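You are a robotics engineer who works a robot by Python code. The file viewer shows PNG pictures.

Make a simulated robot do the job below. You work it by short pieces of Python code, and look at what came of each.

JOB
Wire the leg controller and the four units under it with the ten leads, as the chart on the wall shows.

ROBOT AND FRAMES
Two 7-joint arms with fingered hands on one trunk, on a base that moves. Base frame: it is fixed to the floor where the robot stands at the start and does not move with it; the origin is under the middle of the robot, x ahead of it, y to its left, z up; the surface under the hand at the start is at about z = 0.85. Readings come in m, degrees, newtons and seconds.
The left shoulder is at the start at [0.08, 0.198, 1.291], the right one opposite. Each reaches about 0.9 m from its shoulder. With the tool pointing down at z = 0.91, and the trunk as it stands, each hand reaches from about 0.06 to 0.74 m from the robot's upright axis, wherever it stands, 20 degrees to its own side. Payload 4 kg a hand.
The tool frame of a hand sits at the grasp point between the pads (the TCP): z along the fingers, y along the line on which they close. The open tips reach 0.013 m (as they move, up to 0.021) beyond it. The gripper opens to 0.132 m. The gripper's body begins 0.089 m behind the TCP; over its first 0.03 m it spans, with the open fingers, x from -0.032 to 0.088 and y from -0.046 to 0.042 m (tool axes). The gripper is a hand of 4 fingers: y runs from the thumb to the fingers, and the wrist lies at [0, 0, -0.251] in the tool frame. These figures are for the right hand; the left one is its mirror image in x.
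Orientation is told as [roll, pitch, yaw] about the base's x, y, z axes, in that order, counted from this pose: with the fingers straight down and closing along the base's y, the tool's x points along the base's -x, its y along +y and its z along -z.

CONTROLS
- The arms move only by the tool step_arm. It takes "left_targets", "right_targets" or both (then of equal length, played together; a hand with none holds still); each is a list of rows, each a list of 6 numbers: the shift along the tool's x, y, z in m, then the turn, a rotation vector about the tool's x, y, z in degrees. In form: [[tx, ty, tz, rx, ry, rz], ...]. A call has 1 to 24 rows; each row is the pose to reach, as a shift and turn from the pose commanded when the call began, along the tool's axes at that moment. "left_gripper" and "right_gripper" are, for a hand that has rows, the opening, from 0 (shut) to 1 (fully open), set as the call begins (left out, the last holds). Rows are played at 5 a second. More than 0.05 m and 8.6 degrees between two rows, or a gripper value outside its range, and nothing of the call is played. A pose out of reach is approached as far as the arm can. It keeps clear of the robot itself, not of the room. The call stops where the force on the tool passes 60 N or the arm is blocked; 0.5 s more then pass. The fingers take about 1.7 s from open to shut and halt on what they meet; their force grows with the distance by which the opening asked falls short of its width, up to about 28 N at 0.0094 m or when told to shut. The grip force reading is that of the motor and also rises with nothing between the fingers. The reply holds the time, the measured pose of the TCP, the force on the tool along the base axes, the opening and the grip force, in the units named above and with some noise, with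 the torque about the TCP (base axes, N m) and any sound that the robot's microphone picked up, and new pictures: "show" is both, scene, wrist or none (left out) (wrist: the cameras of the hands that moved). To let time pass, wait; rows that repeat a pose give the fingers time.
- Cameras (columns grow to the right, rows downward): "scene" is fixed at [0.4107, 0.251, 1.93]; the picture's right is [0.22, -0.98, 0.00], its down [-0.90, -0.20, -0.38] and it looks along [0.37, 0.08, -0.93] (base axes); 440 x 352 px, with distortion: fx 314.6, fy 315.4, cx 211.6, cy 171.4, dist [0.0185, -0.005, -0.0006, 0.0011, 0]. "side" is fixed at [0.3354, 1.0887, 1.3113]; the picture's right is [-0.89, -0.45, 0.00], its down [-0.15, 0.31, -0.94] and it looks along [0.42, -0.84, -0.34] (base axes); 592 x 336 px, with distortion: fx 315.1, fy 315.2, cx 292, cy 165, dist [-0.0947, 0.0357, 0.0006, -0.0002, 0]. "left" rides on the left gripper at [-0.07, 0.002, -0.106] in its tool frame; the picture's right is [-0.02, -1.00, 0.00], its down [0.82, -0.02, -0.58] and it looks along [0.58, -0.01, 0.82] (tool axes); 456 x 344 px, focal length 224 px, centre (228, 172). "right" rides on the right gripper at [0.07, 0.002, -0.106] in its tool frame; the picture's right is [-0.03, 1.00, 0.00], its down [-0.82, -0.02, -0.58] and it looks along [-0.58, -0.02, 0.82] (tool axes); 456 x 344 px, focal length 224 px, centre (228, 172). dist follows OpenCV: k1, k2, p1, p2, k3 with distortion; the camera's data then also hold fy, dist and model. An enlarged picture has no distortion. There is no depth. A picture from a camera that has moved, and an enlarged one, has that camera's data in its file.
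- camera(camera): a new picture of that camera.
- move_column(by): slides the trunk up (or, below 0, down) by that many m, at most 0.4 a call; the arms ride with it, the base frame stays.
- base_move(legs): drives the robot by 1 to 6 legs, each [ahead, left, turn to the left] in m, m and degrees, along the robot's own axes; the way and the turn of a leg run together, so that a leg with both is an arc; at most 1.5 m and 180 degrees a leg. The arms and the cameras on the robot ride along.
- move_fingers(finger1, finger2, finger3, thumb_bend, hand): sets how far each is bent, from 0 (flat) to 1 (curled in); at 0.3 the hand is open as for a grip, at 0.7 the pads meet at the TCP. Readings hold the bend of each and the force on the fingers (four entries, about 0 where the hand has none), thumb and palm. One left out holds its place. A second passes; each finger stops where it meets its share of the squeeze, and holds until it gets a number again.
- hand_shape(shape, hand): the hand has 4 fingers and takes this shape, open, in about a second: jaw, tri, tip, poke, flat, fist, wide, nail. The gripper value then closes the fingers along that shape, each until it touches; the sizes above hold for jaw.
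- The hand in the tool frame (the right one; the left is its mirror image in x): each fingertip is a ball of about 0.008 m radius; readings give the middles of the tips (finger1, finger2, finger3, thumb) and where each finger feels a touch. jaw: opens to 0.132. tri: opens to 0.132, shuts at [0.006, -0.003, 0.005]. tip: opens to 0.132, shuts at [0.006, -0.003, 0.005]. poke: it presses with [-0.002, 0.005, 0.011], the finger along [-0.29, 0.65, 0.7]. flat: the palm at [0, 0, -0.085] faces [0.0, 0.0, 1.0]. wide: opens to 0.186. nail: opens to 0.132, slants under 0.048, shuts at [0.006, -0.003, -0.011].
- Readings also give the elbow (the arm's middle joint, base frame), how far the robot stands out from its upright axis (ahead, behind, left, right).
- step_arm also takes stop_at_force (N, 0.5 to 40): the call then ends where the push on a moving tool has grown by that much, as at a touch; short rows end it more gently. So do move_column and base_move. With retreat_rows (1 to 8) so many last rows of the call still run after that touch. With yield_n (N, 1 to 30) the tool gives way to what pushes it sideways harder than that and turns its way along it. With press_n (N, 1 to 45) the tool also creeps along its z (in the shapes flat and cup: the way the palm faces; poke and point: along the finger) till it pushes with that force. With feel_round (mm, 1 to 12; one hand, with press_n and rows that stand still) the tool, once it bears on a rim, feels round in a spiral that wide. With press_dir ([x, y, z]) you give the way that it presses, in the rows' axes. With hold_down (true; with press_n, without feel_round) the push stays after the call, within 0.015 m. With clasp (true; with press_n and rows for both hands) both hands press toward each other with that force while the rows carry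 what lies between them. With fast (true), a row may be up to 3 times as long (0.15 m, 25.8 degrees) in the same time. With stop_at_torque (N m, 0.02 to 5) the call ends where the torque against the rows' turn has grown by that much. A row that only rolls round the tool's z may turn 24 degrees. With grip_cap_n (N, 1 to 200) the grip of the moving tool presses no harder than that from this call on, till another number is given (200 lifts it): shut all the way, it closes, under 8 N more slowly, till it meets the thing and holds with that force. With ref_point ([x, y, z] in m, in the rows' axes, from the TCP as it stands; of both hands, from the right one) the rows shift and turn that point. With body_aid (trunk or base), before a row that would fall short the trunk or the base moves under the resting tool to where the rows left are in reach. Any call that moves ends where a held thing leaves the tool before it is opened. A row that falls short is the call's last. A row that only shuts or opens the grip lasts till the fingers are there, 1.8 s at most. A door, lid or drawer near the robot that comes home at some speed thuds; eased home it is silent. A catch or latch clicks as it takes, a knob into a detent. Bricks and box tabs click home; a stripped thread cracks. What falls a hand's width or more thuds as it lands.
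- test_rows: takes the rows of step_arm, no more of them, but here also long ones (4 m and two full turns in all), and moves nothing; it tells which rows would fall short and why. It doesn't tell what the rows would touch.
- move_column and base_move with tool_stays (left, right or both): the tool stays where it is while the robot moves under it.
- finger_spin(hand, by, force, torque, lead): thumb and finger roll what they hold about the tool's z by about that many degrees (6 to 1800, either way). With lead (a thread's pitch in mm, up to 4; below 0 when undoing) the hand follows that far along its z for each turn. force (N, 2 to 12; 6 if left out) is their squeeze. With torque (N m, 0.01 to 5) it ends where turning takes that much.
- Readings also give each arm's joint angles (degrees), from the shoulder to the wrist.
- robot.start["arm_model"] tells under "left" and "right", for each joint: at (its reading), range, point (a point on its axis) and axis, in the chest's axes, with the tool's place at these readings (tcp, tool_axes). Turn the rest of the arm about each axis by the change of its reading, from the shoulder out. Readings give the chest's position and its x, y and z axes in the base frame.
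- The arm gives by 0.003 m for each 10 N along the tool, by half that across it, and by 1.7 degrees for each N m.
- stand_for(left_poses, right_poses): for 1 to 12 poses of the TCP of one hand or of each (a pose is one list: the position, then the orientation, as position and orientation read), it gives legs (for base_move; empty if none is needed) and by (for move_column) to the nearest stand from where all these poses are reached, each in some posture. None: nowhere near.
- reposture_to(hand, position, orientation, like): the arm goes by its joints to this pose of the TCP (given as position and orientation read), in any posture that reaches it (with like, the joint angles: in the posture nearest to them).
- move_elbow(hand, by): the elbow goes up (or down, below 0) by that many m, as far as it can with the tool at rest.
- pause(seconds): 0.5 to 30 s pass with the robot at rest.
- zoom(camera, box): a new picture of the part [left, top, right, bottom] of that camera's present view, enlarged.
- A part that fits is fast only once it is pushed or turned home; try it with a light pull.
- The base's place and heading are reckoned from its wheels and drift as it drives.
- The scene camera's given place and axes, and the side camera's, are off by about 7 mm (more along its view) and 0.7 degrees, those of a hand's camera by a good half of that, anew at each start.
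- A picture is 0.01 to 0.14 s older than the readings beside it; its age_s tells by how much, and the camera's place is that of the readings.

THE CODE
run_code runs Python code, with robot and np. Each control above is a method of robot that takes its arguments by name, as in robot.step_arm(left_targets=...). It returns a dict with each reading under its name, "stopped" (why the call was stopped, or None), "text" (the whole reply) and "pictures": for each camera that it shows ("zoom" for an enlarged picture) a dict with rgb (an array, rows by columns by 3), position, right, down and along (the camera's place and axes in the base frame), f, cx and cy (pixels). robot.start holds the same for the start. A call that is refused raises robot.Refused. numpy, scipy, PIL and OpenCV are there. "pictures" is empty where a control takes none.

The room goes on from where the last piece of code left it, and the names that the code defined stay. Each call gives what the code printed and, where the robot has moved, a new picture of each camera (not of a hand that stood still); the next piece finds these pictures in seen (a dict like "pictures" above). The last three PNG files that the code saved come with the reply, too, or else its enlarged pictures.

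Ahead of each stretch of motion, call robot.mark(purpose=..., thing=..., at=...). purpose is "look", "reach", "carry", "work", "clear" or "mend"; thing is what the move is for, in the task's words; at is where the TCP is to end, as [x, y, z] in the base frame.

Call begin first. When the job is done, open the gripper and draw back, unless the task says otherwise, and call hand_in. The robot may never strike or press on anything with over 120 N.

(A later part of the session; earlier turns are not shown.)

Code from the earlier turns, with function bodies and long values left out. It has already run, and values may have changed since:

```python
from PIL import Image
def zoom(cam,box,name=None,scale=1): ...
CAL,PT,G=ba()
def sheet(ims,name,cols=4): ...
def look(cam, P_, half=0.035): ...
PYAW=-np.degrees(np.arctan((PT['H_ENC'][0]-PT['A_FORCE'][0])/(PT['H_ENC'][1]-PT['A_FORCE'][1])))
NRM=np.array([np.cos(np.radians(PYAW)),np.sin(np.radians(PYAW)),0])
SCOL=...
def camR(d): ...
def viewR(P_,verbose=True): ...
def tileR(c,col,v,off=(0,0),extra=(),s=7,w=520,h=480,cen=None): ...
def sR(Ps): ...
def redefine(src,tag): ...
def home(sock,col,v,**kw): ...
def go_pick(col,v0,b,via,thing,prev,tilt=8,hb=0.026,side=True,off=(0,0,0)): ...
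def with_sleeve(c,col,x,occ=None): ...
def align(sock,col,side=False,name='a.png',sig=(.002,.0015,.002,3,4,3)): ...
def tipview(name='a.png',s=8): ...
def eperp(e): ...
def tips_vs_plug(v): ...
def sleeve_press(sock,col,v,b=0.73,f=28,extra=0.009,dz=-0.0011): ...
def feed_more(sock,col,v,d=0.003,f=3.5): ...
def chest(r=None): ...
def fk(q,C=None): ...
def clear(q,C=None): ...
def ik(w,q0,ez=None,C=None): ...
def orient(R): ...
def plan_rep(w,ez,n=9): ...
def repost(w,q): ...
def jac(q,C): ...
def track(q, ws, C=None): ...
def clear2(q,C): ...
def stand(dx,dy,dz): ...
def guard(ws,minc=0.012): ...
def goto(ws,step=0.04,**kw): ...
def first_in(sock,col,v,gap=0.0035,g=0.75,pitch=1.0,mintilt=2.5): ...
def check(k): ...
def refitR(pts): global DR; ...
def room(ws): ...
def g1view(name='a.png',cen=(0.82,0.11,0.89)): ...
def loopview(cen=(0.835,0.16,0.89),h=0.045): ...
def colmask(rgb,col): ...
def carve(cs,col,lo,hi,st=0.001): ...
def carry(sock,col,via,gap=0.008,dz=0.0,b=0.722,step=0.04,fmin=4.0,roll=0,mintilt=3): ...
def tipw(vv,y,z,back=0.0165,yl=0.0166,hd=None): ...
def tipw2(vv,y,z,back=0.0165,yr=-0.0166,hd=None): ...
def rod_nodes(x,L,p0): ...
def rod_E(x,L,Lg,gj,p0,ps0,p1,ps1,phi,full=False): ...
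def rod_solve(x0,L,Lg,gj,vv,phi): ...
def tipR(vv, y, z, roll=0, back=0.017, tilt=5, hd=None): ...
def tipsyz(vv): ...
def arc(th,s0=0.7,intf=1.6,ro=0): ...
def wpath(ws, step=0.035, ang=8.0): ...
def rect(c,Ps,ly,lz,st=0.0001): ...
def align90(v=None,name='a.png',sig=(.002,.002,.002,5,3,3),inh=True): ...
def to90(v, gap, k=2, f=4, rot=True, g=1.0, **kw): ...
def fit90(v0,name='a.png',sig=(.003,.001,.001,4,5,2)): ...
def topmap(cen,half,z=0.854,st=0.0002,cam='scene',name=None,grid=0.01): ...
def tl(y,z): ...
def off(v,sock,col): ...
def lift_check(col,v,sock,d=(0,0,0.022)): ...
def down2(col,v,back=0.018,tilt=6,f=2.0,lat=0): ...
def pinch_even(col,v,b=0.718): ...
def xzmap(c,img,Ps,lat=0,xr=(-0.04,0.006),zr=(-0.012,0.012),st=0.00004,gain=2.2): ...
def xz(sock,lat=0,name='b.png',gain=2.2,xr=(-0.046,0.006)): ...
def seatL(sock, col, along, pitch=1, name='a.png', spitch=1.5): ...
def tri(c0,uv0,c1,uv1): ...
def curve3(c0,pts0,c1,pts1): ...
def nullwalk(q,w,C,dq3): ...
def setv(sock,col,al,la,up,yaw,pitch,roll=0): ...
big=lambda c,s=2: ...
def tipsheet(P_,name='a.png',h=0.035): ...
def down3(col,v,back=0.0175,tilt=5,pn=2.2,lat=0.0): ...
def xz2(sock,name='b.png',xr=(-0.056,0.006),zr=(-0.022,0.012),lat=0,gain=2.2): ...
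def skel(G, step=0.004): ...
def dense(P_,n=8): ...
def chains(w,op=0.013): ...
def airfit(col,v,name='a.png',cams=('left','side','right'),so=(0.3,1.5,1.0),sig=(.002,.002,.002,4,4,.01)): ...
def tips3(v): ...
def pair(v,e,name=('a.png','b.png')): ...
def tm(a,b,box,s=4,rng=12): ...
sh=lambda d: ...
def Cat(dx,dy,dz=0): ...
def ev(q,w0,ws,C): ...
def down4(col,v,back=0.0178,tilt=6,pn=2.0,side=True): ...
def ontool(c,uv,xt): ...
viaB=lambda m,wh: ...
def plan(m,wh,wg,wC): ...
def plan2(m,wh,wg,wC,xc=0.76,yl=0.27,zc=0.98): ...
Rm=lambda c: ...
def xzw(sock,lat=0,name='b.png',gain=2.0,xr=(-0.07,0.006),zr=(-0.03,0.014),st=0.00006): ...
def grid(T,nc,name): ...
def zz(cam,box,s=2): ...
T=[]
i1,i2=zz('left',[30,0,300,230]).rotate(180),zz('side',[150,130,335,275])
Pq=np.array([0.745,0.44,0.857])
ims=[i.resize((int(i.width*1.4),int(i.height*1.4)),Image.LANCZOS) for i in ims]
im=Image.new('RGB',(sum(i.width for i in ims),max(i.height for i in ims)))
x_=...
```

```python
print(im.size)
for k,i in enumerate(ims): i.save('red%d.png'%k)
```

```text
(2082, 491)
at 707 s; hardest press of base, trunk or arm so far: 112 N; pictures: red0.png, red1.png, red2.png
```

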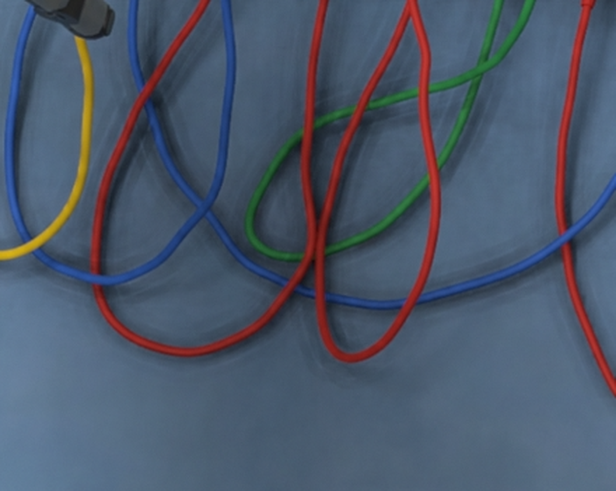

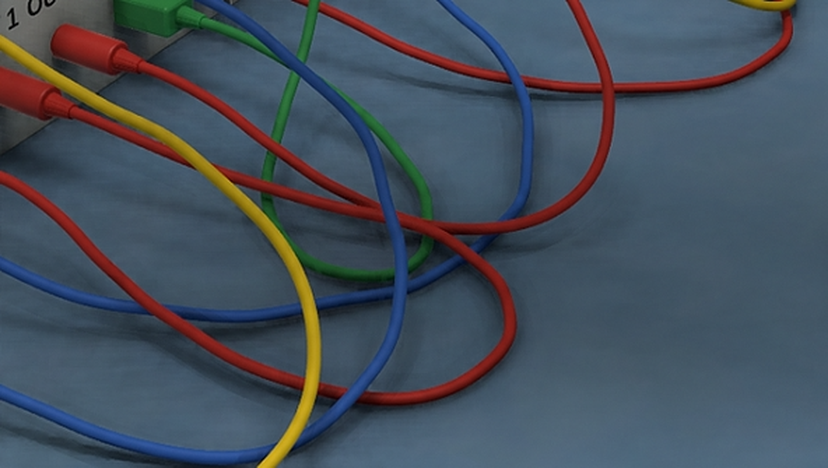

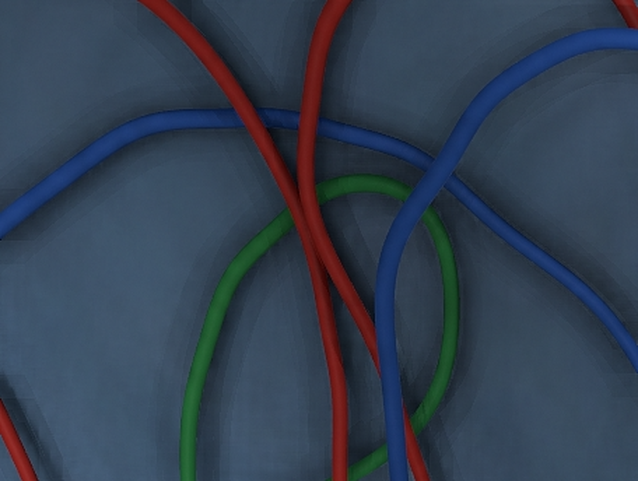

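Request:
hand_in()

```text
Handed in.
```

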